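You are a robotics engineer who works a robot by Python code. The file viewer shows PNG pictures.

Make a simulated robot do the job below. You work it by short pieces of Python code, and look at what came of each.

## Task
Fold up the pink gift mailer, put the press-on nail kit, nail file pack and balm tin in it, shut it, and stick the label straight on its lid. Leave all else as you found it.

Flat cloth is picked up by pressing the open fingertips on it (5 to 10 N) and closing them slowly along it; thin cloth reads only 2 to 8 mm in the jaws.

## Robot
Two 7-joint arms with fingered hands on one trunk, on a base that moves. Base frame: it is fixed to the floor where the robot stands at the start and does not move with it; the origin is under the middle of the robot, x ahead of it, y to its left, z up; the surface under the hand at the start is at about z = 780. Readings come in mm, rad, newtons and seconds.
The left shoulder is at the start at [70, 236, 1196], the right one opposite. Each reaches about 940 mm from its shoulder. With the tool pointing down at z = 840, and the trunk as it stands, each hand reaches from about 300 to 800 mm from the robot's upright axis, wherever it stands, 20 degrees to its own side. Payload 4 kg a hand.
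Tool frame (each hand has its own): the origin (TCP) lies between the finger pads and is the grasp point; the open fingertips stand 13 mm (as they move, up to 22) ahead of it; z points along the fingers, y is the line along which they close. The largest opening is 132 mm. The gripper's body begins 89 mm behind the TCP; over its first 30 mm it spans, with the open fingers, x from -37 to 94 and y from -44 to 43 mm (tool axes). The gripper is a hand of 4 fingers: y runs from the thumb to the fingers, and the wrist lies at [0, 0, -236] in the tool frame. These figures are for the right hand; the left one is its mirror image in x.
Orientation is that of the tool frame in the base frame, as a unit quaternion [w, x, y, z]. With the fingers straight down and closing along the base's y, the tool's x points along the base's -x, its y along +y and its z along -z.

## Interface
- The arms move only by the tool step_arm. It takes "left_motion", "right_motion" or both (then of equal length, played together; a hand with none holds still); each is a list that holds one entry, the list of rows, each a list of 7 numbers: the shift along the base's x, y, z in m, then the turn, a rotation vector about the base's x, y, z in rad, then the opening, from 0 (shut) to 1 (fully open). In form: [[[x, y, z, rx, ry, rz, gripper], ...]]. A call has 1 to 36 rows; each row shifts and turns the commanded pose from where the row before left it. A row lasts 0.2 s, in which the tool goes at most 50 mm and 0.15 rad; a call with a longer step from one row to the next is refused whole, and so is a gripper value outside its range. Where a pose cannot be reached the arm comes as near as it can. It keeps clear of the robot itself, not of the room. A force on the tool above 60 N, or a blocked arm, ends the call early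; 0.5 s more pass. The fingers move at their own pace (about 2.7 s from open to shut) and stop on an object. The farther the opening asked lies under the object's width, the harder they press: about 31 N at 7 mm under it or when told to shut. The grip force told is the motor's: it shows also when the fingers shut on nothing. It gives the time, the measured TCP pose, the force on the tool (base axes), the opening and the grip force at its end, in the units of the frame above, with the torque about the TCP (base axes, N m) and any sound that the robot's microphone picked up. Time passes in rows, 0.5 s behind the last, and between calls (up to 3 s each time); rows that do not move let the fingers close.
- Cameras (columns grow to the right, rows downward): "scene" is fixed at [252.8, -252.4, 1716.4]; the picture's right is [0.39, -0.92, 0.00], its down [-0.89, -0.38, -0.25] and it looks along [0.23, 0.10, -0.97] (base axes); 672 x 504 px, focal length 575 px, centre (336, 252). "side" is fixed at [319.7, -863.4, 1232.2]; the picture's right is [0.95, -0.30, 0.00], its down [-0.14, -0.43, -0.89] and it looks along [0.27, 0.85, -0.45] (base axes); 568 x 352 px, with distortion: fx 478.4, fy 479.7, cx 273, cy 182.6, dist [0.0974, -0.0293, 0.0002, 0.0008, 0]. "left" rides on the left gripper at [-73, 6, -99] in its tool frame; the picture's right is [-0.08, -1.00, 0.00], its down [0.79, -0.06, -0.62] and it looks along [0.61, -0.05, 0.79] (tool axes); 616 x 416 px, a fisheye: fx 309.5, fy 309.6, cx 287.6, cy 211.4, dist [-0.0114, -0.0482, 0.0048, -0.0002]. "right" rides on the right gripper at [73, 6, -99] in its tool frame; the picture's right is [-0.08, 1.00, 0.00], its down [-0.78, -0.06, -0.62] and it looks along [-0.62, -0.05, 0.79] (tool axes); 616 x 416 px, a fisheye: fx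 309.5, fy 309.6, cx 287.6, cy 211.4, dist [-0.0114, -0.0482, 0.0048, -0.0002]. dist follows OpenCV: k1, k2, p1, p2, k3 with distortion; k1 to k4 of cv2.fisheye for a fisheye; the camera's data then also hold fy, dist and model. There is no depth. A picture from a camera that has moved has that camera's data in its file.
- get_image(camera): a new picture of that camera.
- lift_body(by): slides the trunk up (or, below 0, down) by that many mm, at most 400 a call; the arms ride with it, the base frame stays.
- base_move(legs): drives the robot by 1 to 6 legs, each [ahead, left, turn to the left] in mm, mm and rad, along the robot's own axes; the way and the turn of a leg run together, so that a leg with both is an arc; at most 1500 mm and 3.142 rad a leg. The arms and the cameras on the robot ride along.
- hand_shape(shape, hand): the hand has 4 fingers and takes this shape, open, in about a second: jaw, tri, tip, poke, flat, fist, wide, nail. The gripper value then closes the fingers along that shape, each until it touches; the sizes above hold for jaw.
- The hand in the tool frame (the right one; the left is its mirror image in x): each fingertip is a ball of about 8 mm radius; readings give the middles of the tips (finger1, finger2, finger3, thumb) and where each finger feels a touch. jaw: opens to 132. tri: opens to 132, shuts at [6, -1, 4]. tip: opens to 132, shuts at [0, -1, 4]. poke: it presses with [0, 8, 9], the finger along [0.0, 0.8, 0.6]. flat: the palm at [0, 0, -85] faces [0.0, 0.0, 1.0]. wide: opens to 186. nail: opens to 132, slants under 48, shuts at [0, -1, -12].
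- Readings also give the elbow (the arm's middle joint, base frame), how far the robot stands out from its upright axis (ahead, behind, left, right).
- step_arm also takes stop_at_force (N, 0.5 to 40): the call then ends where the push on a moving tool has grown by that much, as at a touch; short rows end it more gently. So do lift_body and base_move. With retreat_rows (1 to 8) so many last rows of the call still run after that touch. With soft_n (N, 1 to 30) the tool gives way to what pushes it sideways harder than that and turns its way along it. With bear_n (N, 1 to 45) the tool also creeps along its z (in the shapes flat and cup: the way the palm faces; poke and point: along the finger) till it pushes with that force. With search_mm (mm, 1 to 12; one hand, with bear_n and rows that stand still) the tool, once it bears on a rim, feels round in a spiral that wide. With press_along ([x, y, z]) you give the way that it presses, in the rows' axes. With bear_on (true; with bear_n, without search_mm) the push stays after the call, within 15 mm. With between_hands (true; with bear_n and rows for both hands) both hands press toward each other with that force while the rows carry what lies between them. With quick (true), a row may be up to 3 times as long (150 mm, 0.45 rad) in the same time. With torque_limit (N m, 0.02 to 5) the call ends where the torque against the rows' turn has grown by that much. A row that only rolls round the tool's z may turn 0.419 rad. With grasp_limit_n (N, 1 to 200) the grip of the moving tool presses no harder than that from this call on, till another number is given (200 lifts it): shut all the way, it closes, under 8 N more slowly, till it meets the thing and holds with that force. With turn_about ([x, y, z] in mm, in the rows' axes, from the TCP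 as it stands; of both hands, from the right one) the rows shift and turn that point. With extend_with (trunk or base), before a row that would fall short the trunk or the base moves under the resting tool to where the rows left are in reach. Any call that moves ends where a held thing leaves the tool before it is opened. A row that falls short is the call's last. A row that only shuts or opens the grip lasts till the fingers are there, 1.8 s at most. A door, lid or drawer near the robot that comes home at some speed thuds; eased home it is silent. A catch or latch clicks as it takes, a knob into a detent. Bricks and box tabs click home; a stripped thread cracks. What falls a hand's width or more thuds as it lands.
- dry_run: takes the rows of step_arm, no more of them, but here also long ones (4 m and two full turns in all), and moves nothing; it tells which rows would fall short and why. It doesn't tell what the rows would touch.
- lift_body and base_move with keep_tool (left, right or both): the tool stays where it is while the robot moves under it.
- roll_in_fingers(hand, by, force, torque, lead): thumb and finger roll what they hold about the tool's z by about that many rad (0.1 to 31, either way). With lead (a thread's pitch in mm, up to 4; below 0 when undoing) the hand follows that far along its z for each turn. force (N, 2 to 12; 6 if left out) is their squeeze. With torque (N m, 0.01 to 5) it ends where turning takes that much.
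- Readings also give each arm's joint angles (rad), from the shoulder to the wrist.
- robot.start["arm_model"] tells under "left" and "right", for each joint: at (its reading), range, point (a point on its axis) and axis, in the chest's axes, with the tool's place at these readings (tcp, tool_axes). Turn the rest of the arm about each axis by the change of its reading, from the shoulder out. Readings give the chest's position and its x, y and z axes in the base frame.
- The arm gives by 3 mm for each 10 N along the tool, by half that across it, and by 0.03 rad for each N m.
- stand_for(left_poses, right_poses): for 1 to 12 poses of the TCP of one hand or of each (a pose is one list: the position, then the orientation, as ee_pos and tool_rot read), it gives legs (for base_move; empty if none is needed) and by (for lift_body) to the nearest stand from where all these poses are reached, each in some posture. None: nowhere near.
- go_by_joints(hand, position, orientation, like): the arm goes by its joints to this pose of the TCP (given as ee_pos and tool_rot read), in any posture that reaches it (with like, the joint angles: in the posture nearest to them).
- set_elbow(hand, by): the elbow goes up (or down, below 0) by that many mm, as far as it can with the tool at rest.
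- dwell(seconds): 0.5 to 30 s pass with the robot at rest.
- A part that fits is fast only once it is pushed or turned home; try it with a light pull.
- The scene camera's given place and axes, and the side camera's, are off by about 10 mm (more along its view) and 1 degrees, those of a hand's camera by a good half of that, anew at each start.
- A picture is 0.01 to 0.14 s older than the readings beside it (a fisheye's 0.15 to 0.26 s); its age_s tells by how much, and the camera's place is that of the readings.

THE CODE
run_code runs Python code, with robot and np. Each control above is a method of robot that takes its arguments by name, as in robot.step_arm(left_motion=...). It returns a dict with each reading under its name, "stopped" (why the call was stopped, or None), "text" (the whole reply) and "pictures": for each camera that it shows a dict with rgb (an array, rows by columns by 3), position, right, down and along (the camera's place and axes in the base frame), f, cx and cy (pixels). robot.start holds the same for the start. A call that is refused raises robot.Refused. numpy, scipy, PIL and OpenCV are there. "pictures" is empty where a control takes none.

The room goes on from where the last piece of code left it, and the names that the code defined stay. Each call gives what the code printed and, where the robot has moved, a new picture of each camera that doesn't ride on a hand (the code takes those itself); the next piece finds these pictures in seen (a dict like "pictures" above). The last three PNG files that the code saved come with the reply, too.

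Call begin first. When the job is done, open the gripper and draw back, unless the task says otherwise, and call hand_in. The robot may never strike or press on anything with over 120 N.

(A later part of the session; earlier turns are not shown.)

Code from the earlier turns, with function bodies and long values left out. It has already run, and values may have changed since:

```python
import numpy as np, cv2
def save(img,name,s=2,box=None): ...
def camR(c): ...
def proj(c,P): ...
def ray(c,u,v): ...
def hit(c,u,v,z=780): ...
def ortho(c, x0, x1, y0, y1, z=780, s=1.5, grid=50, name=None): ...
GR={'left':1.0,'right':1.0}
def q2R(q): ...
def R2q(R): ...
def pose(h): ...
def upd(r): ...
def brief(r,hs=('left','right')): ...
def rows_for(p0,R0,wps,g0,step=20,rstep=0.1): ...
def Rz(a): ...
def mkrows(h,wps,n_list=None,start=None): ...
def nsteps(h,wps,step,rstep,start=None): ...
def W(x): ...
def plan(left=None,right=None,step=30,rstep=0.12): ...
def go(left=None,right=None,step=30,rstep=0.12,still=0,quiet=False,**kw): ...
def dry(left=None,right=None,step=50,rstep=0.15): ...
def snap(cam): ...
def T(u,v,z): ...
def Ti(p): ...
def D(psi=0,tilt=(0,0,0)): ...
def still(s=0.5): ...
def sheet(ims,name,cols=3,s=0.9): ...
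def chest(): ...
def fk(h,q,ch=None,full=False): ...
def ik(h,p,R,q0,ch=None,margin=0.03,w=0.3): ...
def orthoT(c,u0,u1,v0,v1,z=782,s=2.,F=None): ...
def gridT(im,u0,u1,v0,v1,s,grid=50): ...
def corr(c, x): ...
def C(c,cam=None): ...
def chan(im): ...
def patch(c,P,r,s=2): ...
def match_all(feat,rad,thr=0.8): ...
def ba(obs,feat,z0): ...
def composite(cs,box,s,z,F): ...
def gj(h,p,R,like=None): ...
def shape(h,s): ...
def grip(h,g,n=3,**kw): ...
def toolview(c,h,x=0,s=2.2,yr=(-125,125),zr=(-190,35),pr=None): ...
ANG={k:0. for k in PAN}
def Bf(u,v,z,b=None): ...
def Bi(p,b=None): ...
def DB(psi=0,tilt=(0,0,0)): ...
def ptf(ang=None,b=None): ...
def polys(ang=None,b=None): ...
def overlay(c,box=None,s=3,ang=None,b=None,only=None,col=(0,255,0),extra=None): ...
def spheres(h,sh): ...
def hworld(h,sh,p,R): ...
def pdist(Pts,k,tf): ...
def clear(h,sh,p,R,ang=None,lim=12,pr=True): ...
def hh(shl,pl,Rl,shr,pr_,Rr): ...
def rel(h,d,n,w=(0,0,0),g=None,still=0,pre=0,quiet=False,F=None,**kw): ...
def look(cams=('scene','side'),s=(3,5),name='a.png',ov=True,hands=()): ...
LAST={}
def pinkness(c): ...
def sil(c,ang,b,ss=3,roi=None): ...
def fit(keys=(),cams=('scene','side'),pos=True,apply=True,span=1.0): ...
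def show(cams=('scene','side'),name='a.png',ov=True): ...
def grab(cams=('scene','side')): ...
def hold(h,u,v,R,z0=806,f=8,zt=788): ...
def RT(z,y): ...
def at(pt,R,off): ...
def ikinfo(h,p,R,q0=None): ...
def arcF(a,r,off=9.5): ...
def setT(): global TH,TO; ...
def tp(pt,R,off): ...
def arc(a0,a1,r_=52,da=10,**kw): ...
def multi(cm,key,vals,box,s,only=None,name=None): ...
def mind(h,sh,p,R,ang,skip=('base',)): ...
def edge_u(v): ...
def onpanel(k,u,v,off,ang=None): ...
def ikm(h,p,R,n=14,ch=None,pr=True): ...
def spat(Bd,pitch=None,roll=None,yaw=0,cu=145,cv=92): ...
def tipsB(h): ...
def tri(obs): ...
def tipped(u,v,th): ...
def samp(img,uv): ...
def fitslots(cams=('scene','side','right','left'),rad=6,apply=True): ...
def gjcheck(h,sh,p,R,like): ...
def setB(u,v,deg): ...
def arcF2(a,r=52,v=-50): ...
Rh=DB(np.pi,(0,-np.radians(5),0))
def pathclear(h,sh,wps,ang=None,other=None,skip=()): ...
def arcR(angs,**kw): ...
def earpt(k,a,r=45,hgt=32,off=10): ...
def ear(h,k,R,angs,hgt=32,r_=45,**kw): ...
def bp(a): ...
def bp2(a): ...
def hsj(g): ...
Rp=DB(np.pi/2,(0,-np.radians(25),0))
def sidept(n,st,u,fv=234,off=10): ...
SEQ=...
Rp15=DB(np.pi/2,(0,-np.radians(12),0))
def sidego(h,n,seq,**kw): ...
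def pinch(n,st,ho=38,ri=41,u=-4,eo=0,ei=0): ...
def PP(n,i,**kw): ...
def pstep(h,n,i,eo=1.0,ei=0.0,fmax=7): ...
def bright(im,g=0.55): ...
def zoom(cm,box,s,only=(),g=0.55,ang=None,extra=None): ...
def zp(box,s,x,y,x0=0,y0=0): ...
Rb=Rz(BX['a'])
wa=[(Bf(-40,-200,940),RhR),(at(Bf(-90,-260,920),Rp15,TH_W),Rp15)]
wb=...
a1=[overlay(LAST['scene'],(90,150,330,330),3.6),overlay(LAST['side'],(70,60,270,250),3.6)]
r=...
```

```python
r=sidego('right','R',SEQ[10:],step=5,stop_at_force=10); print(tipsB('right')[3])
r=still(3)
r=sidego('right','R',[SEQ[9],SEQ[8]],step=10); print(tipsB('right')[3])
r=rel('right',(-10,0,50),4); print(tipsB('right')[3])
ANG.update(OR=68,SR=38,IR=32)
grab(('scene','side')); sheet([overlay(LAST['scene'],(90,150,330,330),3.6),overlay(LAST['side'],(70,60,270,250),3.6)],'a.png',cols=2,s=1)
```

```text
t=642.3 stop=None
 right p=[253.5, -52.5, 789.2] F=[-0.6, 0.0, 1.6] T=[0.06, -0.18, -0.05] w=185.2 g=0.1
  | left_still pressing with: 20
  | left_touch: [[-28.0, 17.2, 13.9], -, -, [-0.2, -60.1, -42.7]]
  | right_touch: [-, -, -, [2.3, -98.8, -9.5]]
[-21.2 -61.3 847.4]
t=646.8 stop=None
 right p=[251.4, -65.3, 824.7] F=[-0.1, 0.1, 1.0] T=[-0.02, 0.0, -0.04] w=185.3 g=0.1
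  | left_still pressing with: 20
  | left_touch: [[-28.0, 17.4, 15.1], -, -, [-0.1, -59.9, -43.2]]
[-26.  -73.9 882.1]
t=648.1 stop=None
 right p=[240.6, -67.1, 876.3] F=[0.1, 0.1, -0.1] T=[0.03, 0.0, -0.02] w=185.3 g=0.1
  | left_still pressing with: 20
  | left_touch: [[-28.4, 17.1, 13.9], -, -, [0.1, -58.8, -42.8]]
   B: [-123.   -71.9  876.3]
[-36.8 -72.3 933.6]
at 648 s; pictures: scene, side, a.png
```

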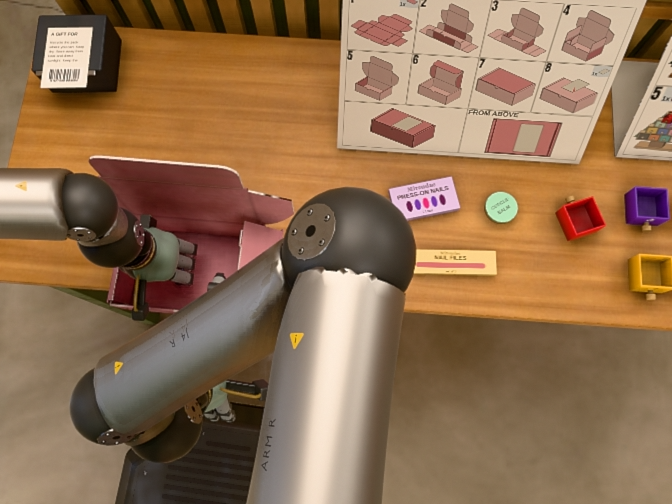

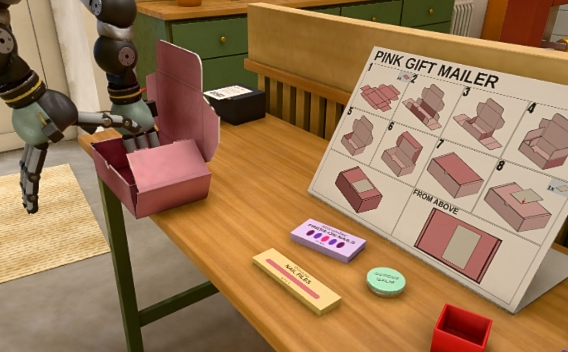

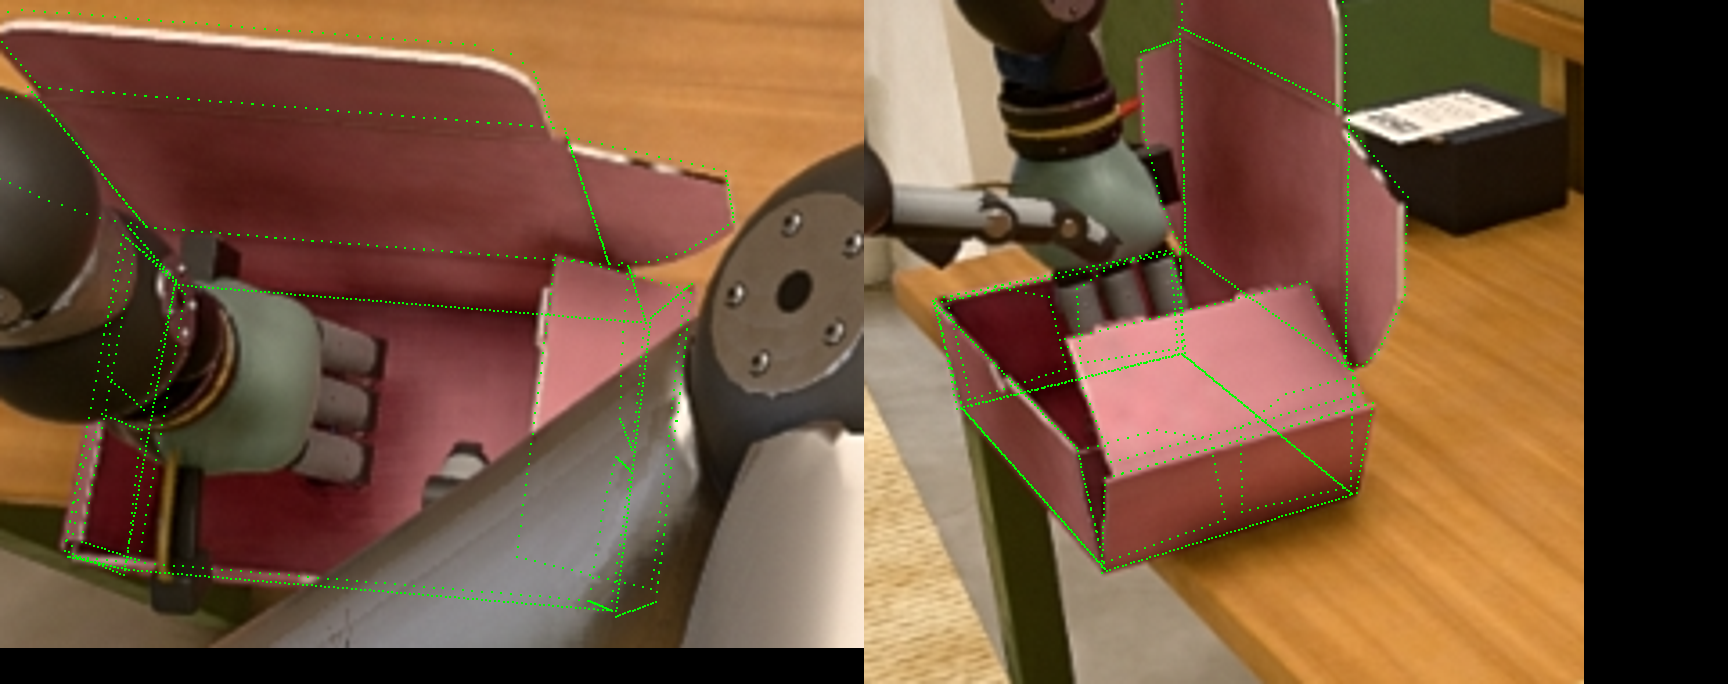

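```python
p0,R0p,g0,A0=PP('R',0,eo=6,ei=8); pa=p0-R0p.apply([0,0,80])
print(Bi(p0).round(),Bi(pa).round(),g0,(Rb.inv()*R0p).as_matrix().round(2).T.tolist())
w1=[(Bf(-120,-200,930),Rp15),(Bf(-60,-220,940),DB(0)),(pa,R0p)]
dry(right=w1+[(p0,R0p)]+[PP('R',i)[:2] for i in range(11)])
pathclear('right','jaw1',w1,other='jaw.15')
for i in range(11):
    p,R,g,A=PP('R',i); print(i,round(g,2),Bi(p).round(),clear('right',hsj(g),p,R,A,pr=False) if False else '',hh('jaw.15',*pose('left'),'jaw.5' if g>0.3 else 'jaw.15',p,R))
q=None
for w in w1+[(p0,R0p)]+[PP('R',i)[:2] for i in range(0,11,2)]: q=ikinfo('right',*w,q)
```

```text
[  -4. -132.  851.] [  -4. -210.  872.] 0.5300167759957887 [[-1.0, 0.0, 0.0], [0.0, 0.25, 0.97], [0.0, 0.97, -0.25]]
every row is in reach
right fingertips at the last pose, as now bent (base frame): [[313.0, 24.0, 831.0], [335.0, 32.0, 832.0], [357.0, 36.0, 829.0], [398.0, -163.0, 819.0]]
[((5.7, 'IR', 'th.3'), 72.2), ((52.7, 'IR', 'f3.3'), 141.4), ((9.5, 'tbl', 'th.3'), 142.0)]
0 0.47 [  -4. -127.  850.]  (103.5, 'f3.1', 'f3.3')
1 0.46 [  -4. -113.  849.]  (81.9, 'f3.1', 'f3.3')
2 0.44 [ -4. -99. 844.]  (57.2, 'f3.1', 'f3.3')
3 0.4 [ -4. -96. 838.]  (47.2, 'f3.1', 'f3.3')
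4 0.36 [ -4. -96. 833.]  (41.8, 'f3.1', 'f3.3')
5 0.31 [ -4. -97. 827.]  (36.8, 'f3.1', 'f3.2')
6 0.25 [ -4. -99. 822.]  (49.5, 'f2.1', 'f2.2')
7 0.2 [  -4. -101.  819.]  (49.1, 'f3.1', 'f3.2')
8 0.15 [  -4. -103.  816.]  (48.3, 'f3.1', 'f3.2')
9 0.11 [  -4. -106.  814.]  (47.9, 'f3.1', 'f3.1')
10 0.07 [  -4. -108.  812.]  (47.5, 'f3.1', 'f3.1')
[ 1.72  0.79 -2.13  2.41 -1.16 -0.46 -0.1 ] 0.0 elbow [ 329. -459. 1348.] wrist [ 343. -200. 1237.]
[ 1.86  0.73 -2.2   2.08 -1.09 -0.02  1.23] 0.0 elbow [ 337. -442. 1385.] wrist [ 436. -212. 1255.]
[ 1.04  0.91 -1.91  1.2  -0.03  1.16  0.75] 0.0 elbow [ 265. -487. 1197.] wrist [ 453. -446.  991.]
[ 0.99  0.82 -1.88  1.26 -0.01  1.01  0.77] 0.0 elbow [ 280. -463. 1175.] wrist [ 453. -380.  969.]
[ 1.01  0.82 -1.89  1.28 -0.03  0.97  0.76] 0.0 elbow [ 282. -462. 1178.] wrist [ 454. -375.  973.]
[ 1.25  0.82 -1.93  1.6  -0.45  0.39  0.75] 0.0 elbow [ 310. -463. 1232.] wrist [ 475. -299. 1073.]
[ 1.35  0.71 -1.98  1.67 -0.62  0.14  0.87] 0.0 elbow [ 340. -434. 1252.] wrist [ 484. -241. 1106.]
[ 1.42  0.58 -2.03  1.67 -0.77 -0.    1.  ] 0.0 elbow [ 368. -397. 1266.] wrist [ 489. -187. 1121.]
[ 1.46  0.46 -2.08  1.64 -0.87 -0.06  1.1 ] 0.0 elbow [ 387. -361. 1275.] wrist [ 491. -145. 1126.]
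[ 1.48  0.4  -2.11  1.62 -0.93 -0.08  1.16] 0.0 elbow [ 395. -339. 1279.] wrist [ 491. -123. 1126.]
at 648 s; pictures: scene, side
```

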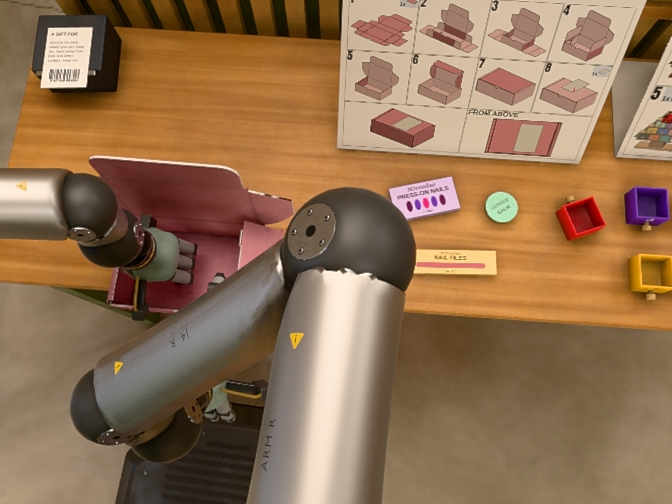

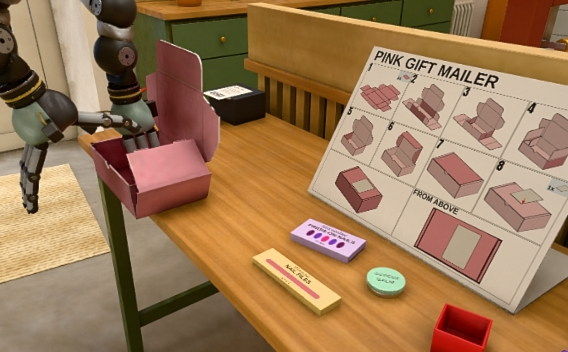

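```python
r=go(right=[(Bf(-130,-110,920),Rp),(Bf(-120,-200,940),Rp15)])
r=shape('right','jaw'); GR['right']=1.0
r=go(right=[(Bf(-60,-220,940),DB(0),g0)])
pathclear('right',hsj(g0),[(pa,R0p),(p0,R0p)])
r=go(right=[(pa,R0p,g0)]); 
r=go(right=[(p0,R0p,g0)],step=10,stop_at_force=4); print(tipsB('right'))
grab(('scene','side','right')); show(('scene','side','right'))
```

```text
t=649.8 stop=None
 right p=[284.3, -188.4, 940.3] F=[-0.7, 0.2, 0.0] T=[0.01, 0.03, -0.01] w=185.3 g=0.0
  | left_still pressing with: 20
  | left_touch: [[-28.6, 17.1, 14.3], -, -, [0.6, -58.9, -41.9]]
right jaw [[22.8, 73.9, 4.8], [0.0, 74.1, 6.2], [-22.8, 75.4, 5.1], [-0.2, -75.3, 3.8]] 132.1
t=655.0 stop=None
 right p=[344.7, -187.2, 938.7] F=[0.8, 0.3, 0.5] T=[0.0, -0.03, 0.0] w=68.9 g=0.1
  | left_still pressing with: 20
  | left_touch: [[-28.4, 16.6, 13.8], -, -, [-0.9, -60.6, -43.4]]
[((34.5, 'tbl', 'th.1'), None), ((6.4, 'OR', 'th.3'), None)]
t=657.8 stop=None
 right p=[396.7, -164.0, 872.5] F=[-0.5, 0.4, -0.1] T=[-0.02, -0.02, 0.03] w=69.2 g=0.2
  | left_still pressing with: 20
  | left_touch: [[-27.0, 16.6, 13.6], -, -, [-0.2, -59.0, -42.5]]
t=661.5 stop=None
 right p=[372.6, -86.5, 851.3] F=[-0.8, 0.2, 0.2] T=[0.0, 0.0, 0.03] w=69.2 g=0.0
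  | left_still pressing with: 20
  | left_touch: [[-27.9, 16.9, 14.4], -, -, -]
[[ -26.2 -115.8  891.9]
 [  -2.7 -115.3  891.3]
 [  19.6 -116.4  890.6]
 [  -3.3 -139.2  808.3]]
at 662 s; pictures: scene, side, a.png
```

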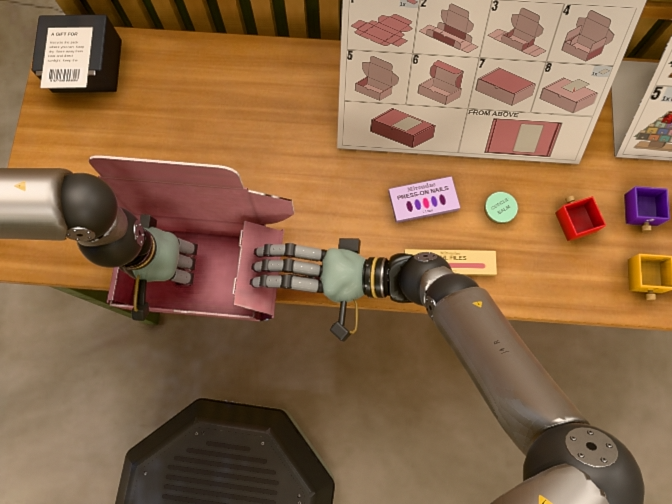

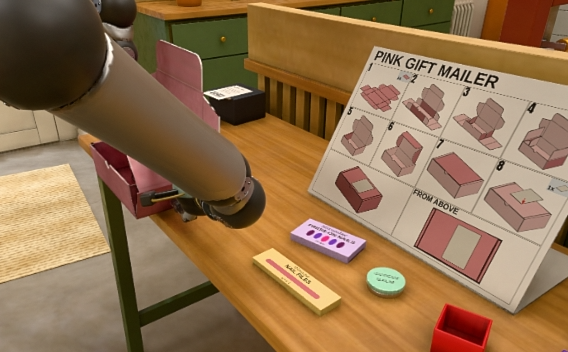

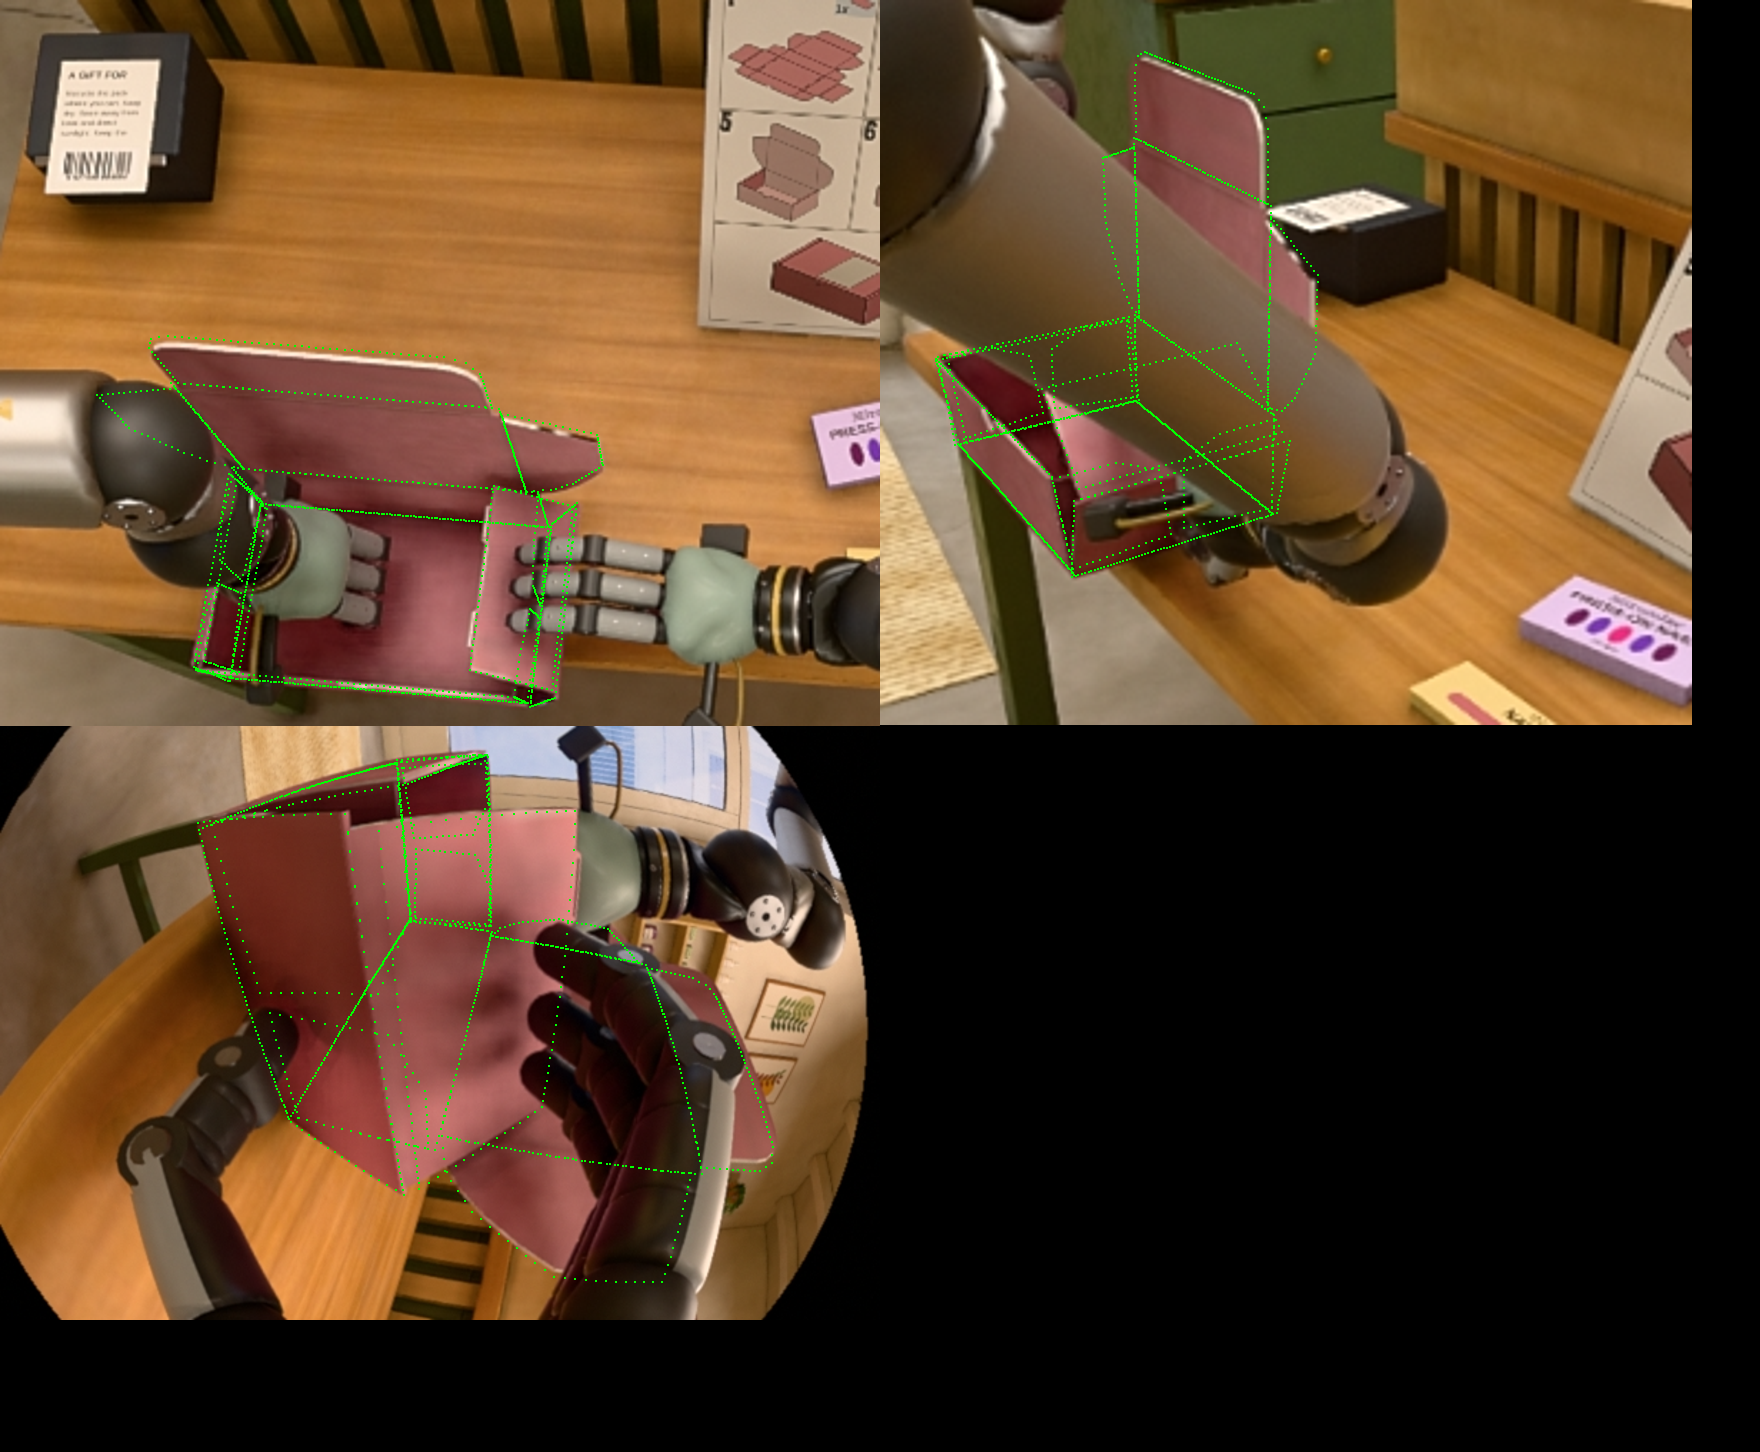

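```python
r=grip('right',g0,1,grasp_limit_n=18)
for i in range(0,5):
    r=pstep('right','R',i)
    if r['stopped']: break
grab(('scene','side','right','left')); show(('scene','side','right','left'))
```

```text
0 (68, 38, 32) want w 62.6 t=663.9 stop=None
 right p=[370.4, -83.8, 850.4] F=[0.7, 0.3, 0.6] T=[0.01, 0.02, 0.0] w=61.9 g=0.0
  | left_mean force: [-2.17, 2.22, 19.31]
  | left_still pressing with: 20
  | left_touch: [[-27.8, 16.9, 13.8], -, -, -]
  | right_mean force: [-0.04, 0.03, 0.21]
1 (78, 40, 35) want w 61.9 t=665.4 stop=None
 right p=[367.5, -72.5, 849.1] F=[-0.3, -0.3, 0.2] T=[0.07, -0.01, -0.02] w=62.6 g=0.0
  | left_still pressing with: 20
  | left_touch: [[-27.7, 17.5, 13.9], -, -, [-0.7, -59.8, -42.8]]
2 (88, 45, 40) want w 59.4 t=668.6 stop=None
 right p=[362.7, -54.6, 842.5] F=[1.2, -4.3, 0.2] T=[-0.06, -0.03, 0.01] w=56.5 g=3.4
  | left_mean force: [-2.03, 1.77, 19.45]
  | left_still pressing with: 20
  | left_touch: [[-27.9, 16.8, 14.1], -, -, -]
  | right_mean force: [1.32, -2.39, 0.49]
  | right_touch: [[23.4, 29.9, 10.1], [-0.3, 30.4, 10.7], [-22.9, 31.1, 11.2], [0.8, -32.3, 8.8]]
3 (89, 53, 47) want w 54.2 t=670.6 stop=None
 right p=[361.1, -53.7, 839.4] F=[-0.1, -0.9, 0.2] T=[0.03, -0.01, 0.04] w=52.0 g=2.2
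  | left_mean force: [-2.06, 1.1, 19.0]
  | left_still pressing with: 20
  | left_touch: [[-27.8, 17.6, 14.2], -, -, -]
  | right_mean force: [0.31, -1.25, 0.56]
  | right_touch: [[22.7, 28.2, 9.6], [0.1, 27.4, 9.8], [-23.5, 27.2, 10.8], [-0.6, -29.6, 8.1]]
4 (89, 60, 54) want w 48.2 t=672.5 stop=None
 right p=[361.3, -54.0, 832.7] F=[0.8, -2.3, 0.8] T=[-0.03, -0.01, -0.02] w=46.8 g=3.8
  | left_mean force: [-1.78, 0.9, 20.29]
  | left_still pressing with: 20
  | left_touch: [[-28.0, 17.5, 14.1], -, -, -]
  | right_mean force: [0.05, -0.58, 1.05]
  | right_touch: [[22.5, 25.4, 9.4], [-0.1, 24.6, 10.6], [-22.4, 24.0, 9.8], [0.2, -26.5, 7.2]]
at 673 s; pictures: scene, side, a.png
```

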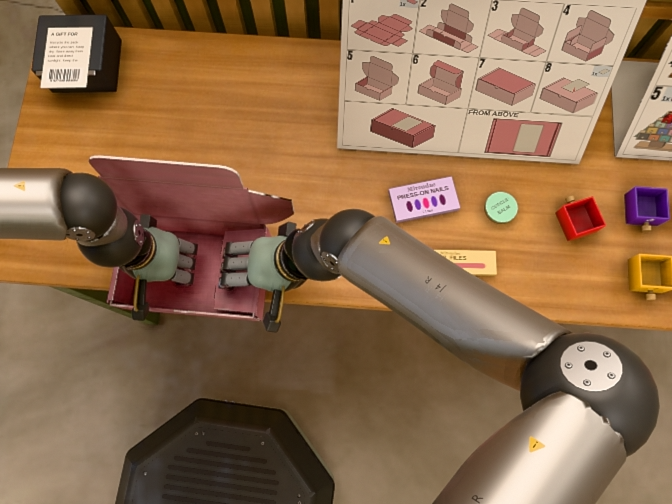

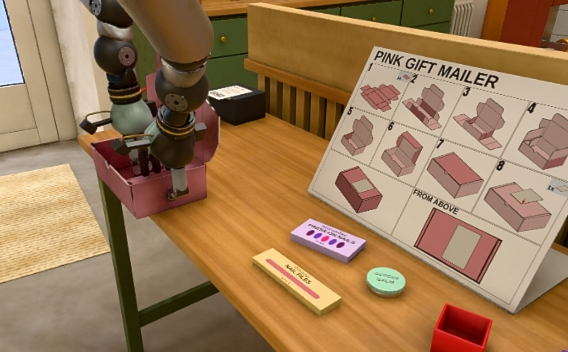

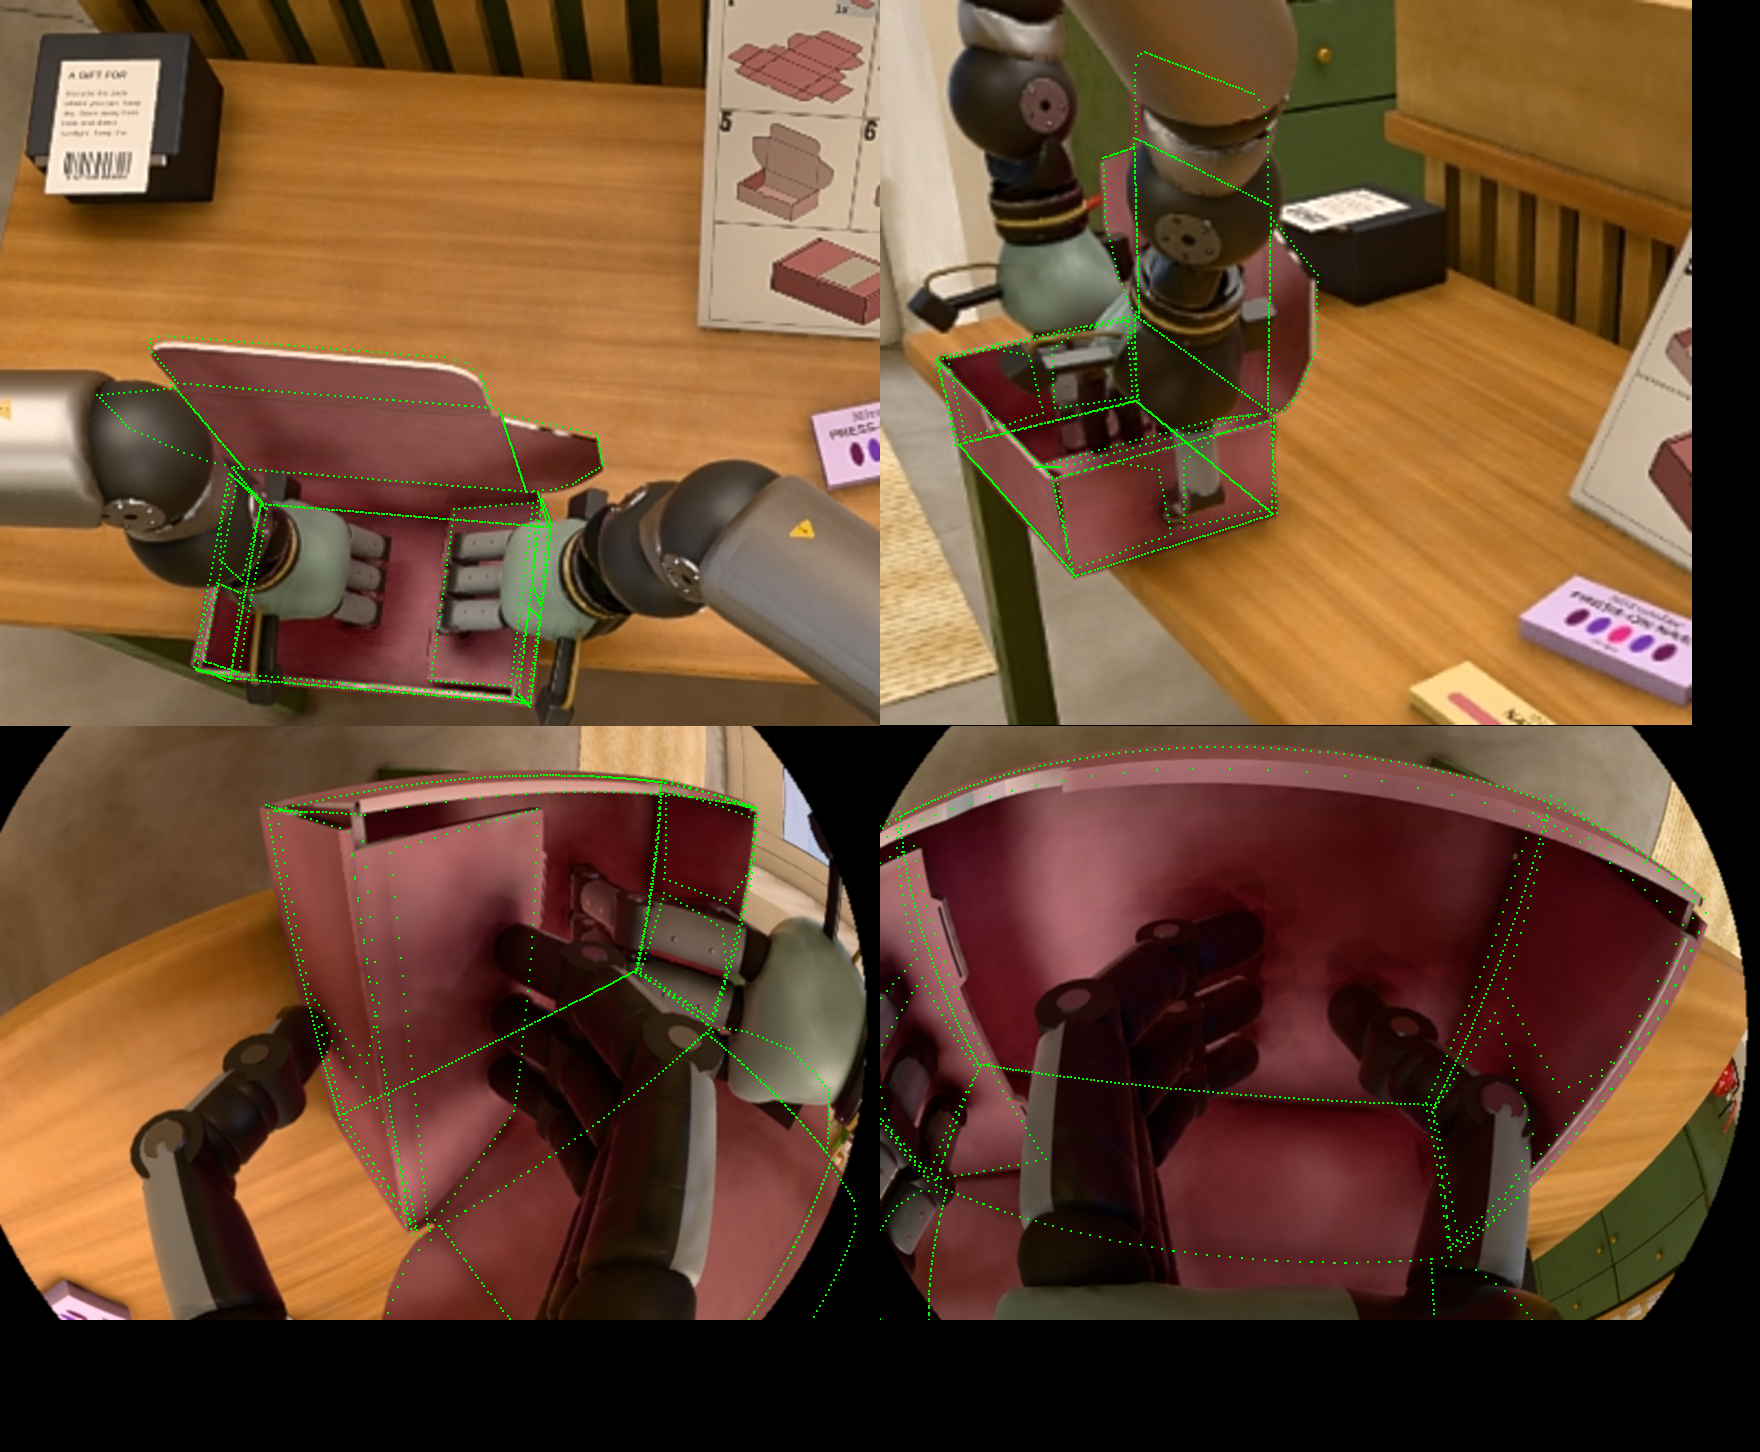

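```python
for i in range(5,10):
    r=pstep('right','R',i)
    if r['stopped'] or r['right_gripper_force']>15: break
print(tipsB('right'),(Rb.inv()*pose('right')[1]).as_matrix().round(2).T.tolist())
grab(('right','left')); sheet([zoom('right',(200,20,400,220),4.4,g=0.5),zoom('left',(0,40,200,300),3.4,g=0.4)],'b.png',cols=2,s=1)
```

```text
5 (89, 66, 61) want w 41.7 t=674.5 stop=None
 right p=[361.6, -55.0, 827.1] F=[0.0, 0.2, 0.1] T=[0.0, 0.0, -0.05] w=43.5 g=4.8
  | left_mean force: [-1.41, 1.23, 20.98]
  | left_still pressing with: 20
  | left_touch: [[-27.8, 17.0, 13.5], -, -, -]
  | right_mean force: [0.14, -0.36, 1.36]
  | right_touch: [[22.9, 22.6, 8.7], [0.0, 23.1, 9.2], [-22.8, 23.2, 9.4], [-0.3, -23.0, 6.6]]
6 (89, 72, 68) want w 34.4 t=676.2 stop=None
 right p=[363.6, -53.3, 824.0] F=[0.3, -0.6, 2.0] T=[0.01, -0.01, -0.01] w=39.5 g=5.2
  | left_mean force: [-1.91, 1.62, 20.85]
  | left_still pressing with: 20
  | left_touch: [[-28.1, 17.7, 13.8], -, -, -]
  | right_mean force: [0.07, -0.25, 2.77]
  | right_touch: [[22.9, 21.4, 7.0], [-0.1, 21.7, 9.2], [-23.1, 20.9, 7.7], [-0.2, -19.9, 4.9]]
7 (89, 77, 74) want w 27.6 t=678.4 stop=None
 right p=[361.5, -60.4, 817.4] F=[3.0, -1.5, 1.0] T=[-0.06, -0.05, -0.05] w=25.3 g=3.8
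  | left_mean force: [-1.89, 0.99, 20.72]
  | left_still pressing with: 20
  | left_touch: [[-28.1, 16.6, 14.2], -, -, -]
  | right_mean force: [2.31, -0.53, 1.02]
  | right_touch: [[23.6, 11.8, 4.5], [0.3, 12.1, 5.4], [-22.7, 12.3, 5.7], [0.2, -12.0, 3.6]]
8 (89, 82, 79) want w 21.0 t=680.6 stop=None
 right p=[363.1, -61.3, 815.4] F=[-0.4, -1.9, 0.5] T=[-0.04, 0.01, 0.0] w=22.4 g=10.7
  | left_mean force: [-1.55, 0.83, 20.16]
  | left_still pressing with: 20
  | left_touch: [[-28.6, 17.1, 14.0], -, -, [0.0, -59.1, -42.9]]
  | right_mean force: [-0.93, -1.4, 0.5]
  | right_touch: [[23.0, 10.3, 5.1], [0.0, 11.3, 6.2], [-22.5, 11.1, 6.1], [-0.4, -11.8, 4.2]]
9 (89, 86, 83) want w 15.5 t=682.4 stop=None
 right p=[362.6, -61.0, 815.7] F=[-2.1, -0.2, 2.5] T=[0.07, 0.04, -0.01] w=21.5 g=18.1
  | left_mean force: [-1.07, 0.81, 20.36]
  | left_still pressing with: 20
  | left_touch: [[-27.7, 17.2, 14.2], -, -, [0.7, -60.3, -43.0]]
  | right_mean force: [-2.46, 0.43, 2.45]
  | right_touch: [[23.2, 11.1, 6.2], [0.1, 11.0, 6.5], [-22.4, 10.8, 6.1], [-0.2, -11.1, 2.9]]
[[ -28.   -86.2  813.3]
 [  -4.3  -86.1  814.2]
 [  17.9  -86.8  812.5]
 [  -5.4 -121.2  811.6]] [[-1.0, 0.0, 0.0], [0.0, 0.99, 0.11], [-0.0, 0.11, -0.99]]
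at 682 s; pictures: scene, side, b.png
```

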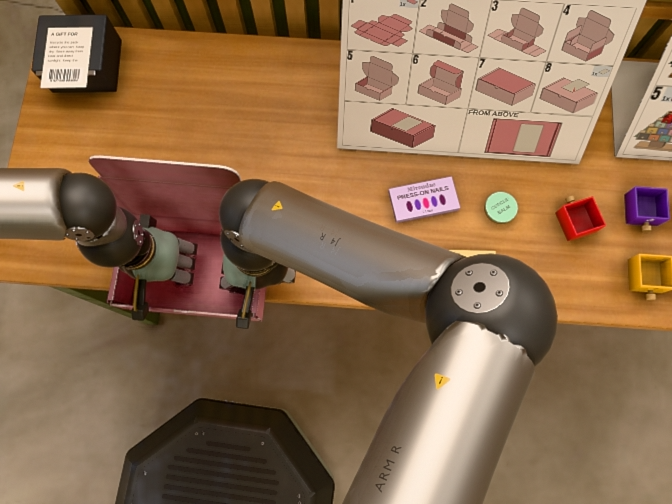

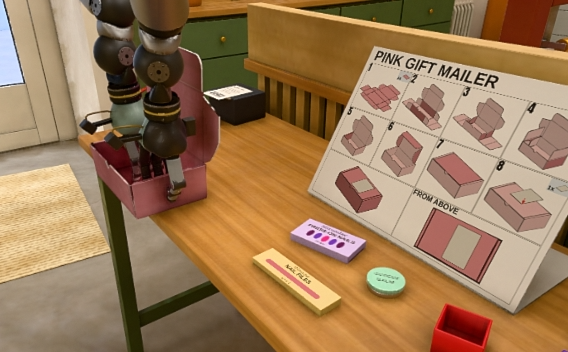

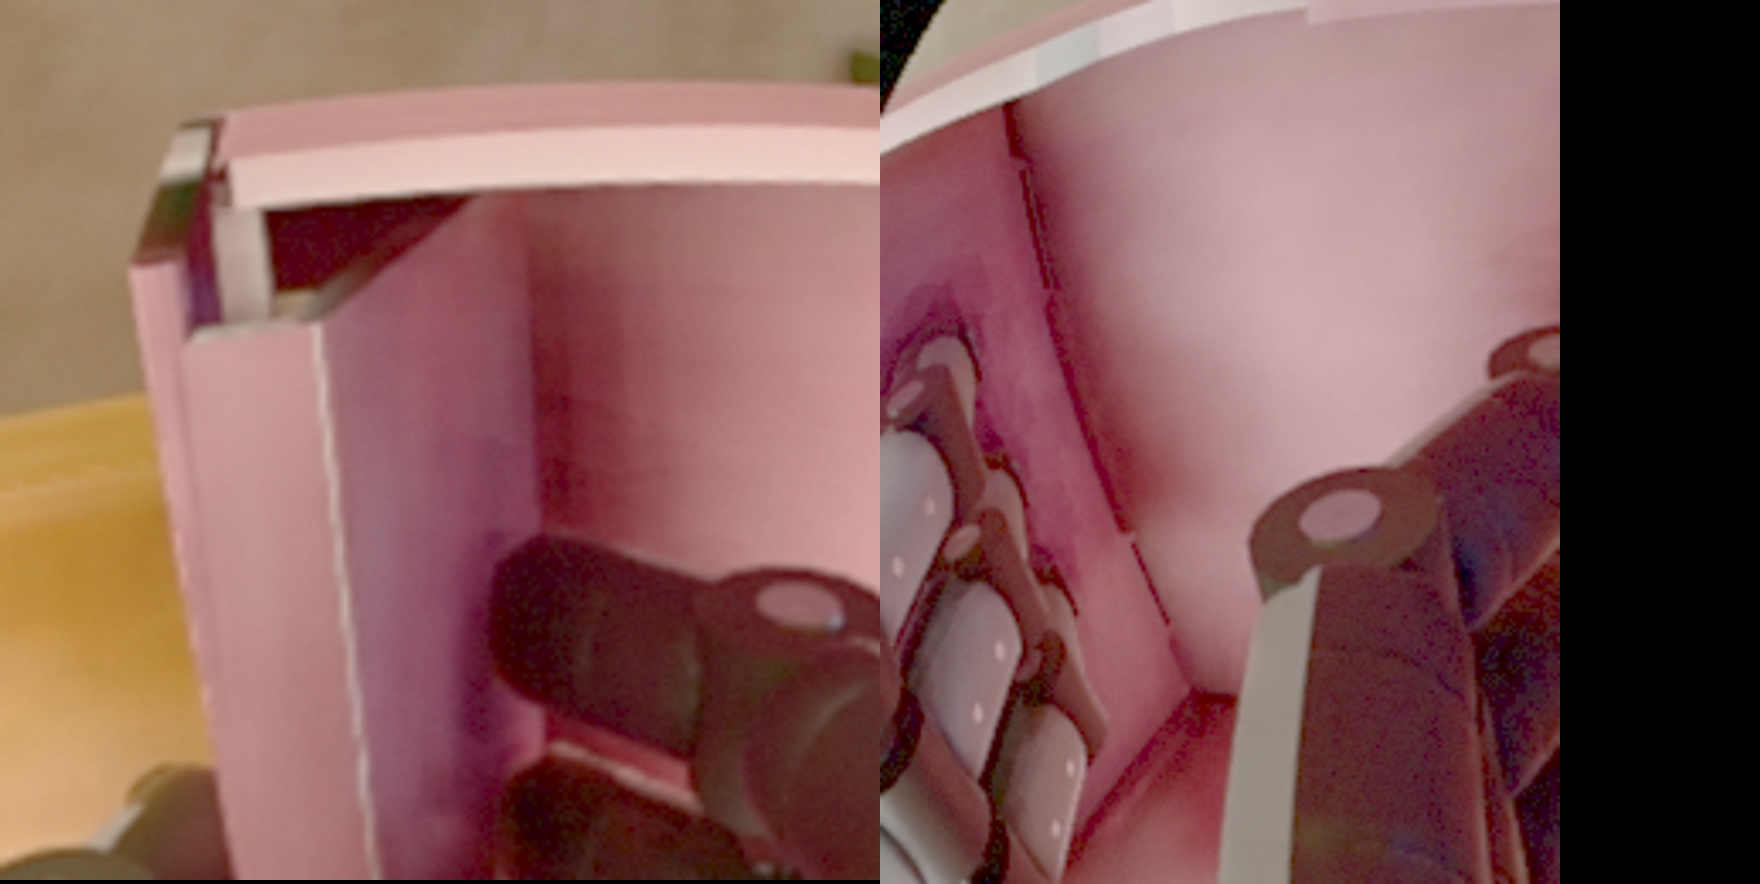

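```python
r=rel('right',(0,-1.5,1.5),3,w=(0.03,0,0),g=0.06,still=2,grasp_limit_n=25)
for k in range(4):
    r=rel('right',(0,-1.0,0.7),3,w=(0.06,0,0),still=2); print(np.round(r['right_fingertips'],1).tolist())
    if r['stopped'] or r['right_width']<14.8: break
grab(('right','left')); sheet([zoom('right',(200,20,400,220),4.4,g=0.5),zoom('left',(0,40,200,300),3.4,g=0.4)],'b.png',cols=2,s=1)
```

```text
t=683.4 stop=None
 right p=[364.9, -63.1, 815.3] F=[-1.7, 1.3, -0.3] T=[0.08, -0.01, 0.0] w=20.2 g=24.4
  | left_mean force: [-1.04, 0.37, 20.5]
  | left_still pressing with: 20
  | left_touch: [[-27.8, 16.5, 13.5], -, -, [-0.8, -60.5, -43.0]]
  | right_mean force: [-1.55, 1.95, -0.2]
  | right_touch: [[23.5, 11.0, 5.0], [0.3, 11.4, 6.3], [-23.4, 10.5, 5.7], [0.5, -9.4, 3.8]]
   B: [  -3.5 -106.3  815.3]
t=684.9 stop=None
 right p=[365.7, -63.4, 816.0] F=[-1.8, 2.6, 0.0] T=[0.0, -0.05, -0.01] w=19.6 g=25.1
  | left_mean force: [-1.12, 0.28, 20.8]
  | left_still pressing with: 20
  | left_touch: [[-27.9, 17.3, 13.5], -, -, [-0.6, -58.6, -42.6]]
  | right_mean force: [-2.14, 2.51, 0.15]
  | right_touch: [[23.7, 11.6, 4.5], [-0.7, 12.2, 6.4], [-23.2, 11.7, 6.0], [-0.4, -10.7, 3.4]]
   B: [  -2.8 -106.9  816. ]
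[[22.4, 17.7, 4.8], [0.1, 16.9, 5.0], [-22.9, 16.4, 5.1], [-0.1, -16.2, 1.6]]
t=686.0 stop=None
 right p=[365.7, -65.4, 814.6] F=[-1.4, 2.2, 0.2] T=[-0.09, -0.02, -0.02] w=17.0 g=25.1
  | left_mean force: [-0.99, 1.42, 20.48]
  | left_still pressing with: 20
  | left_touch: [[-28.1, 17.0, 14.5], -, -, [-0.1, -58.7, -41.7]]
  | right_mean force: [-1.7, 2.35, 0.21]
  | right_touch: [[23.5, 9.8, 4.7], [-0.2, 10.0, 4.1], [-22.9, 10.0, 4.5], [0.3, -8.4, 3.0]]
   B: [  -3.5 -108.8  814.6]
[[22.9, 15.0, 3.8], [0.1, 14.9, 5.4], [-22.6, 14.6, 4.5], [0.0, -13.8, 1.9]]
t=687.1 stop=None
 right p=[367.3, -66.8, 815.2] F=[-0.8, 0.7, -1.5] T=[-0.12, -0.06, -0.04] w=14.6 g=25.3
  | left_mean force: [-1.47, 0.94, 20.69]
  | left_still pressing with: 20
  | left_touch: [[-27.8, 16.9, 14.1], -, -, -]
  | right_mean force: [-0.72, 1.35, -0.67]
  | right_touch: [[22.9, 7.3, 1.6], [0.4, 5.9, 3.2], [-23.3, 7.2, 2.7], [-0.5, -6.6, 4.2]]
   B: [  -2.4 -110.6  815.2]
[[22.7, 11.8, 3.1], [-0.5, 11.5, 4.0], [-22.2, 11.8, 4.5], [0.5, -13.3, 2.5]]
at 687 s; pictures: scene, side, b.png
```

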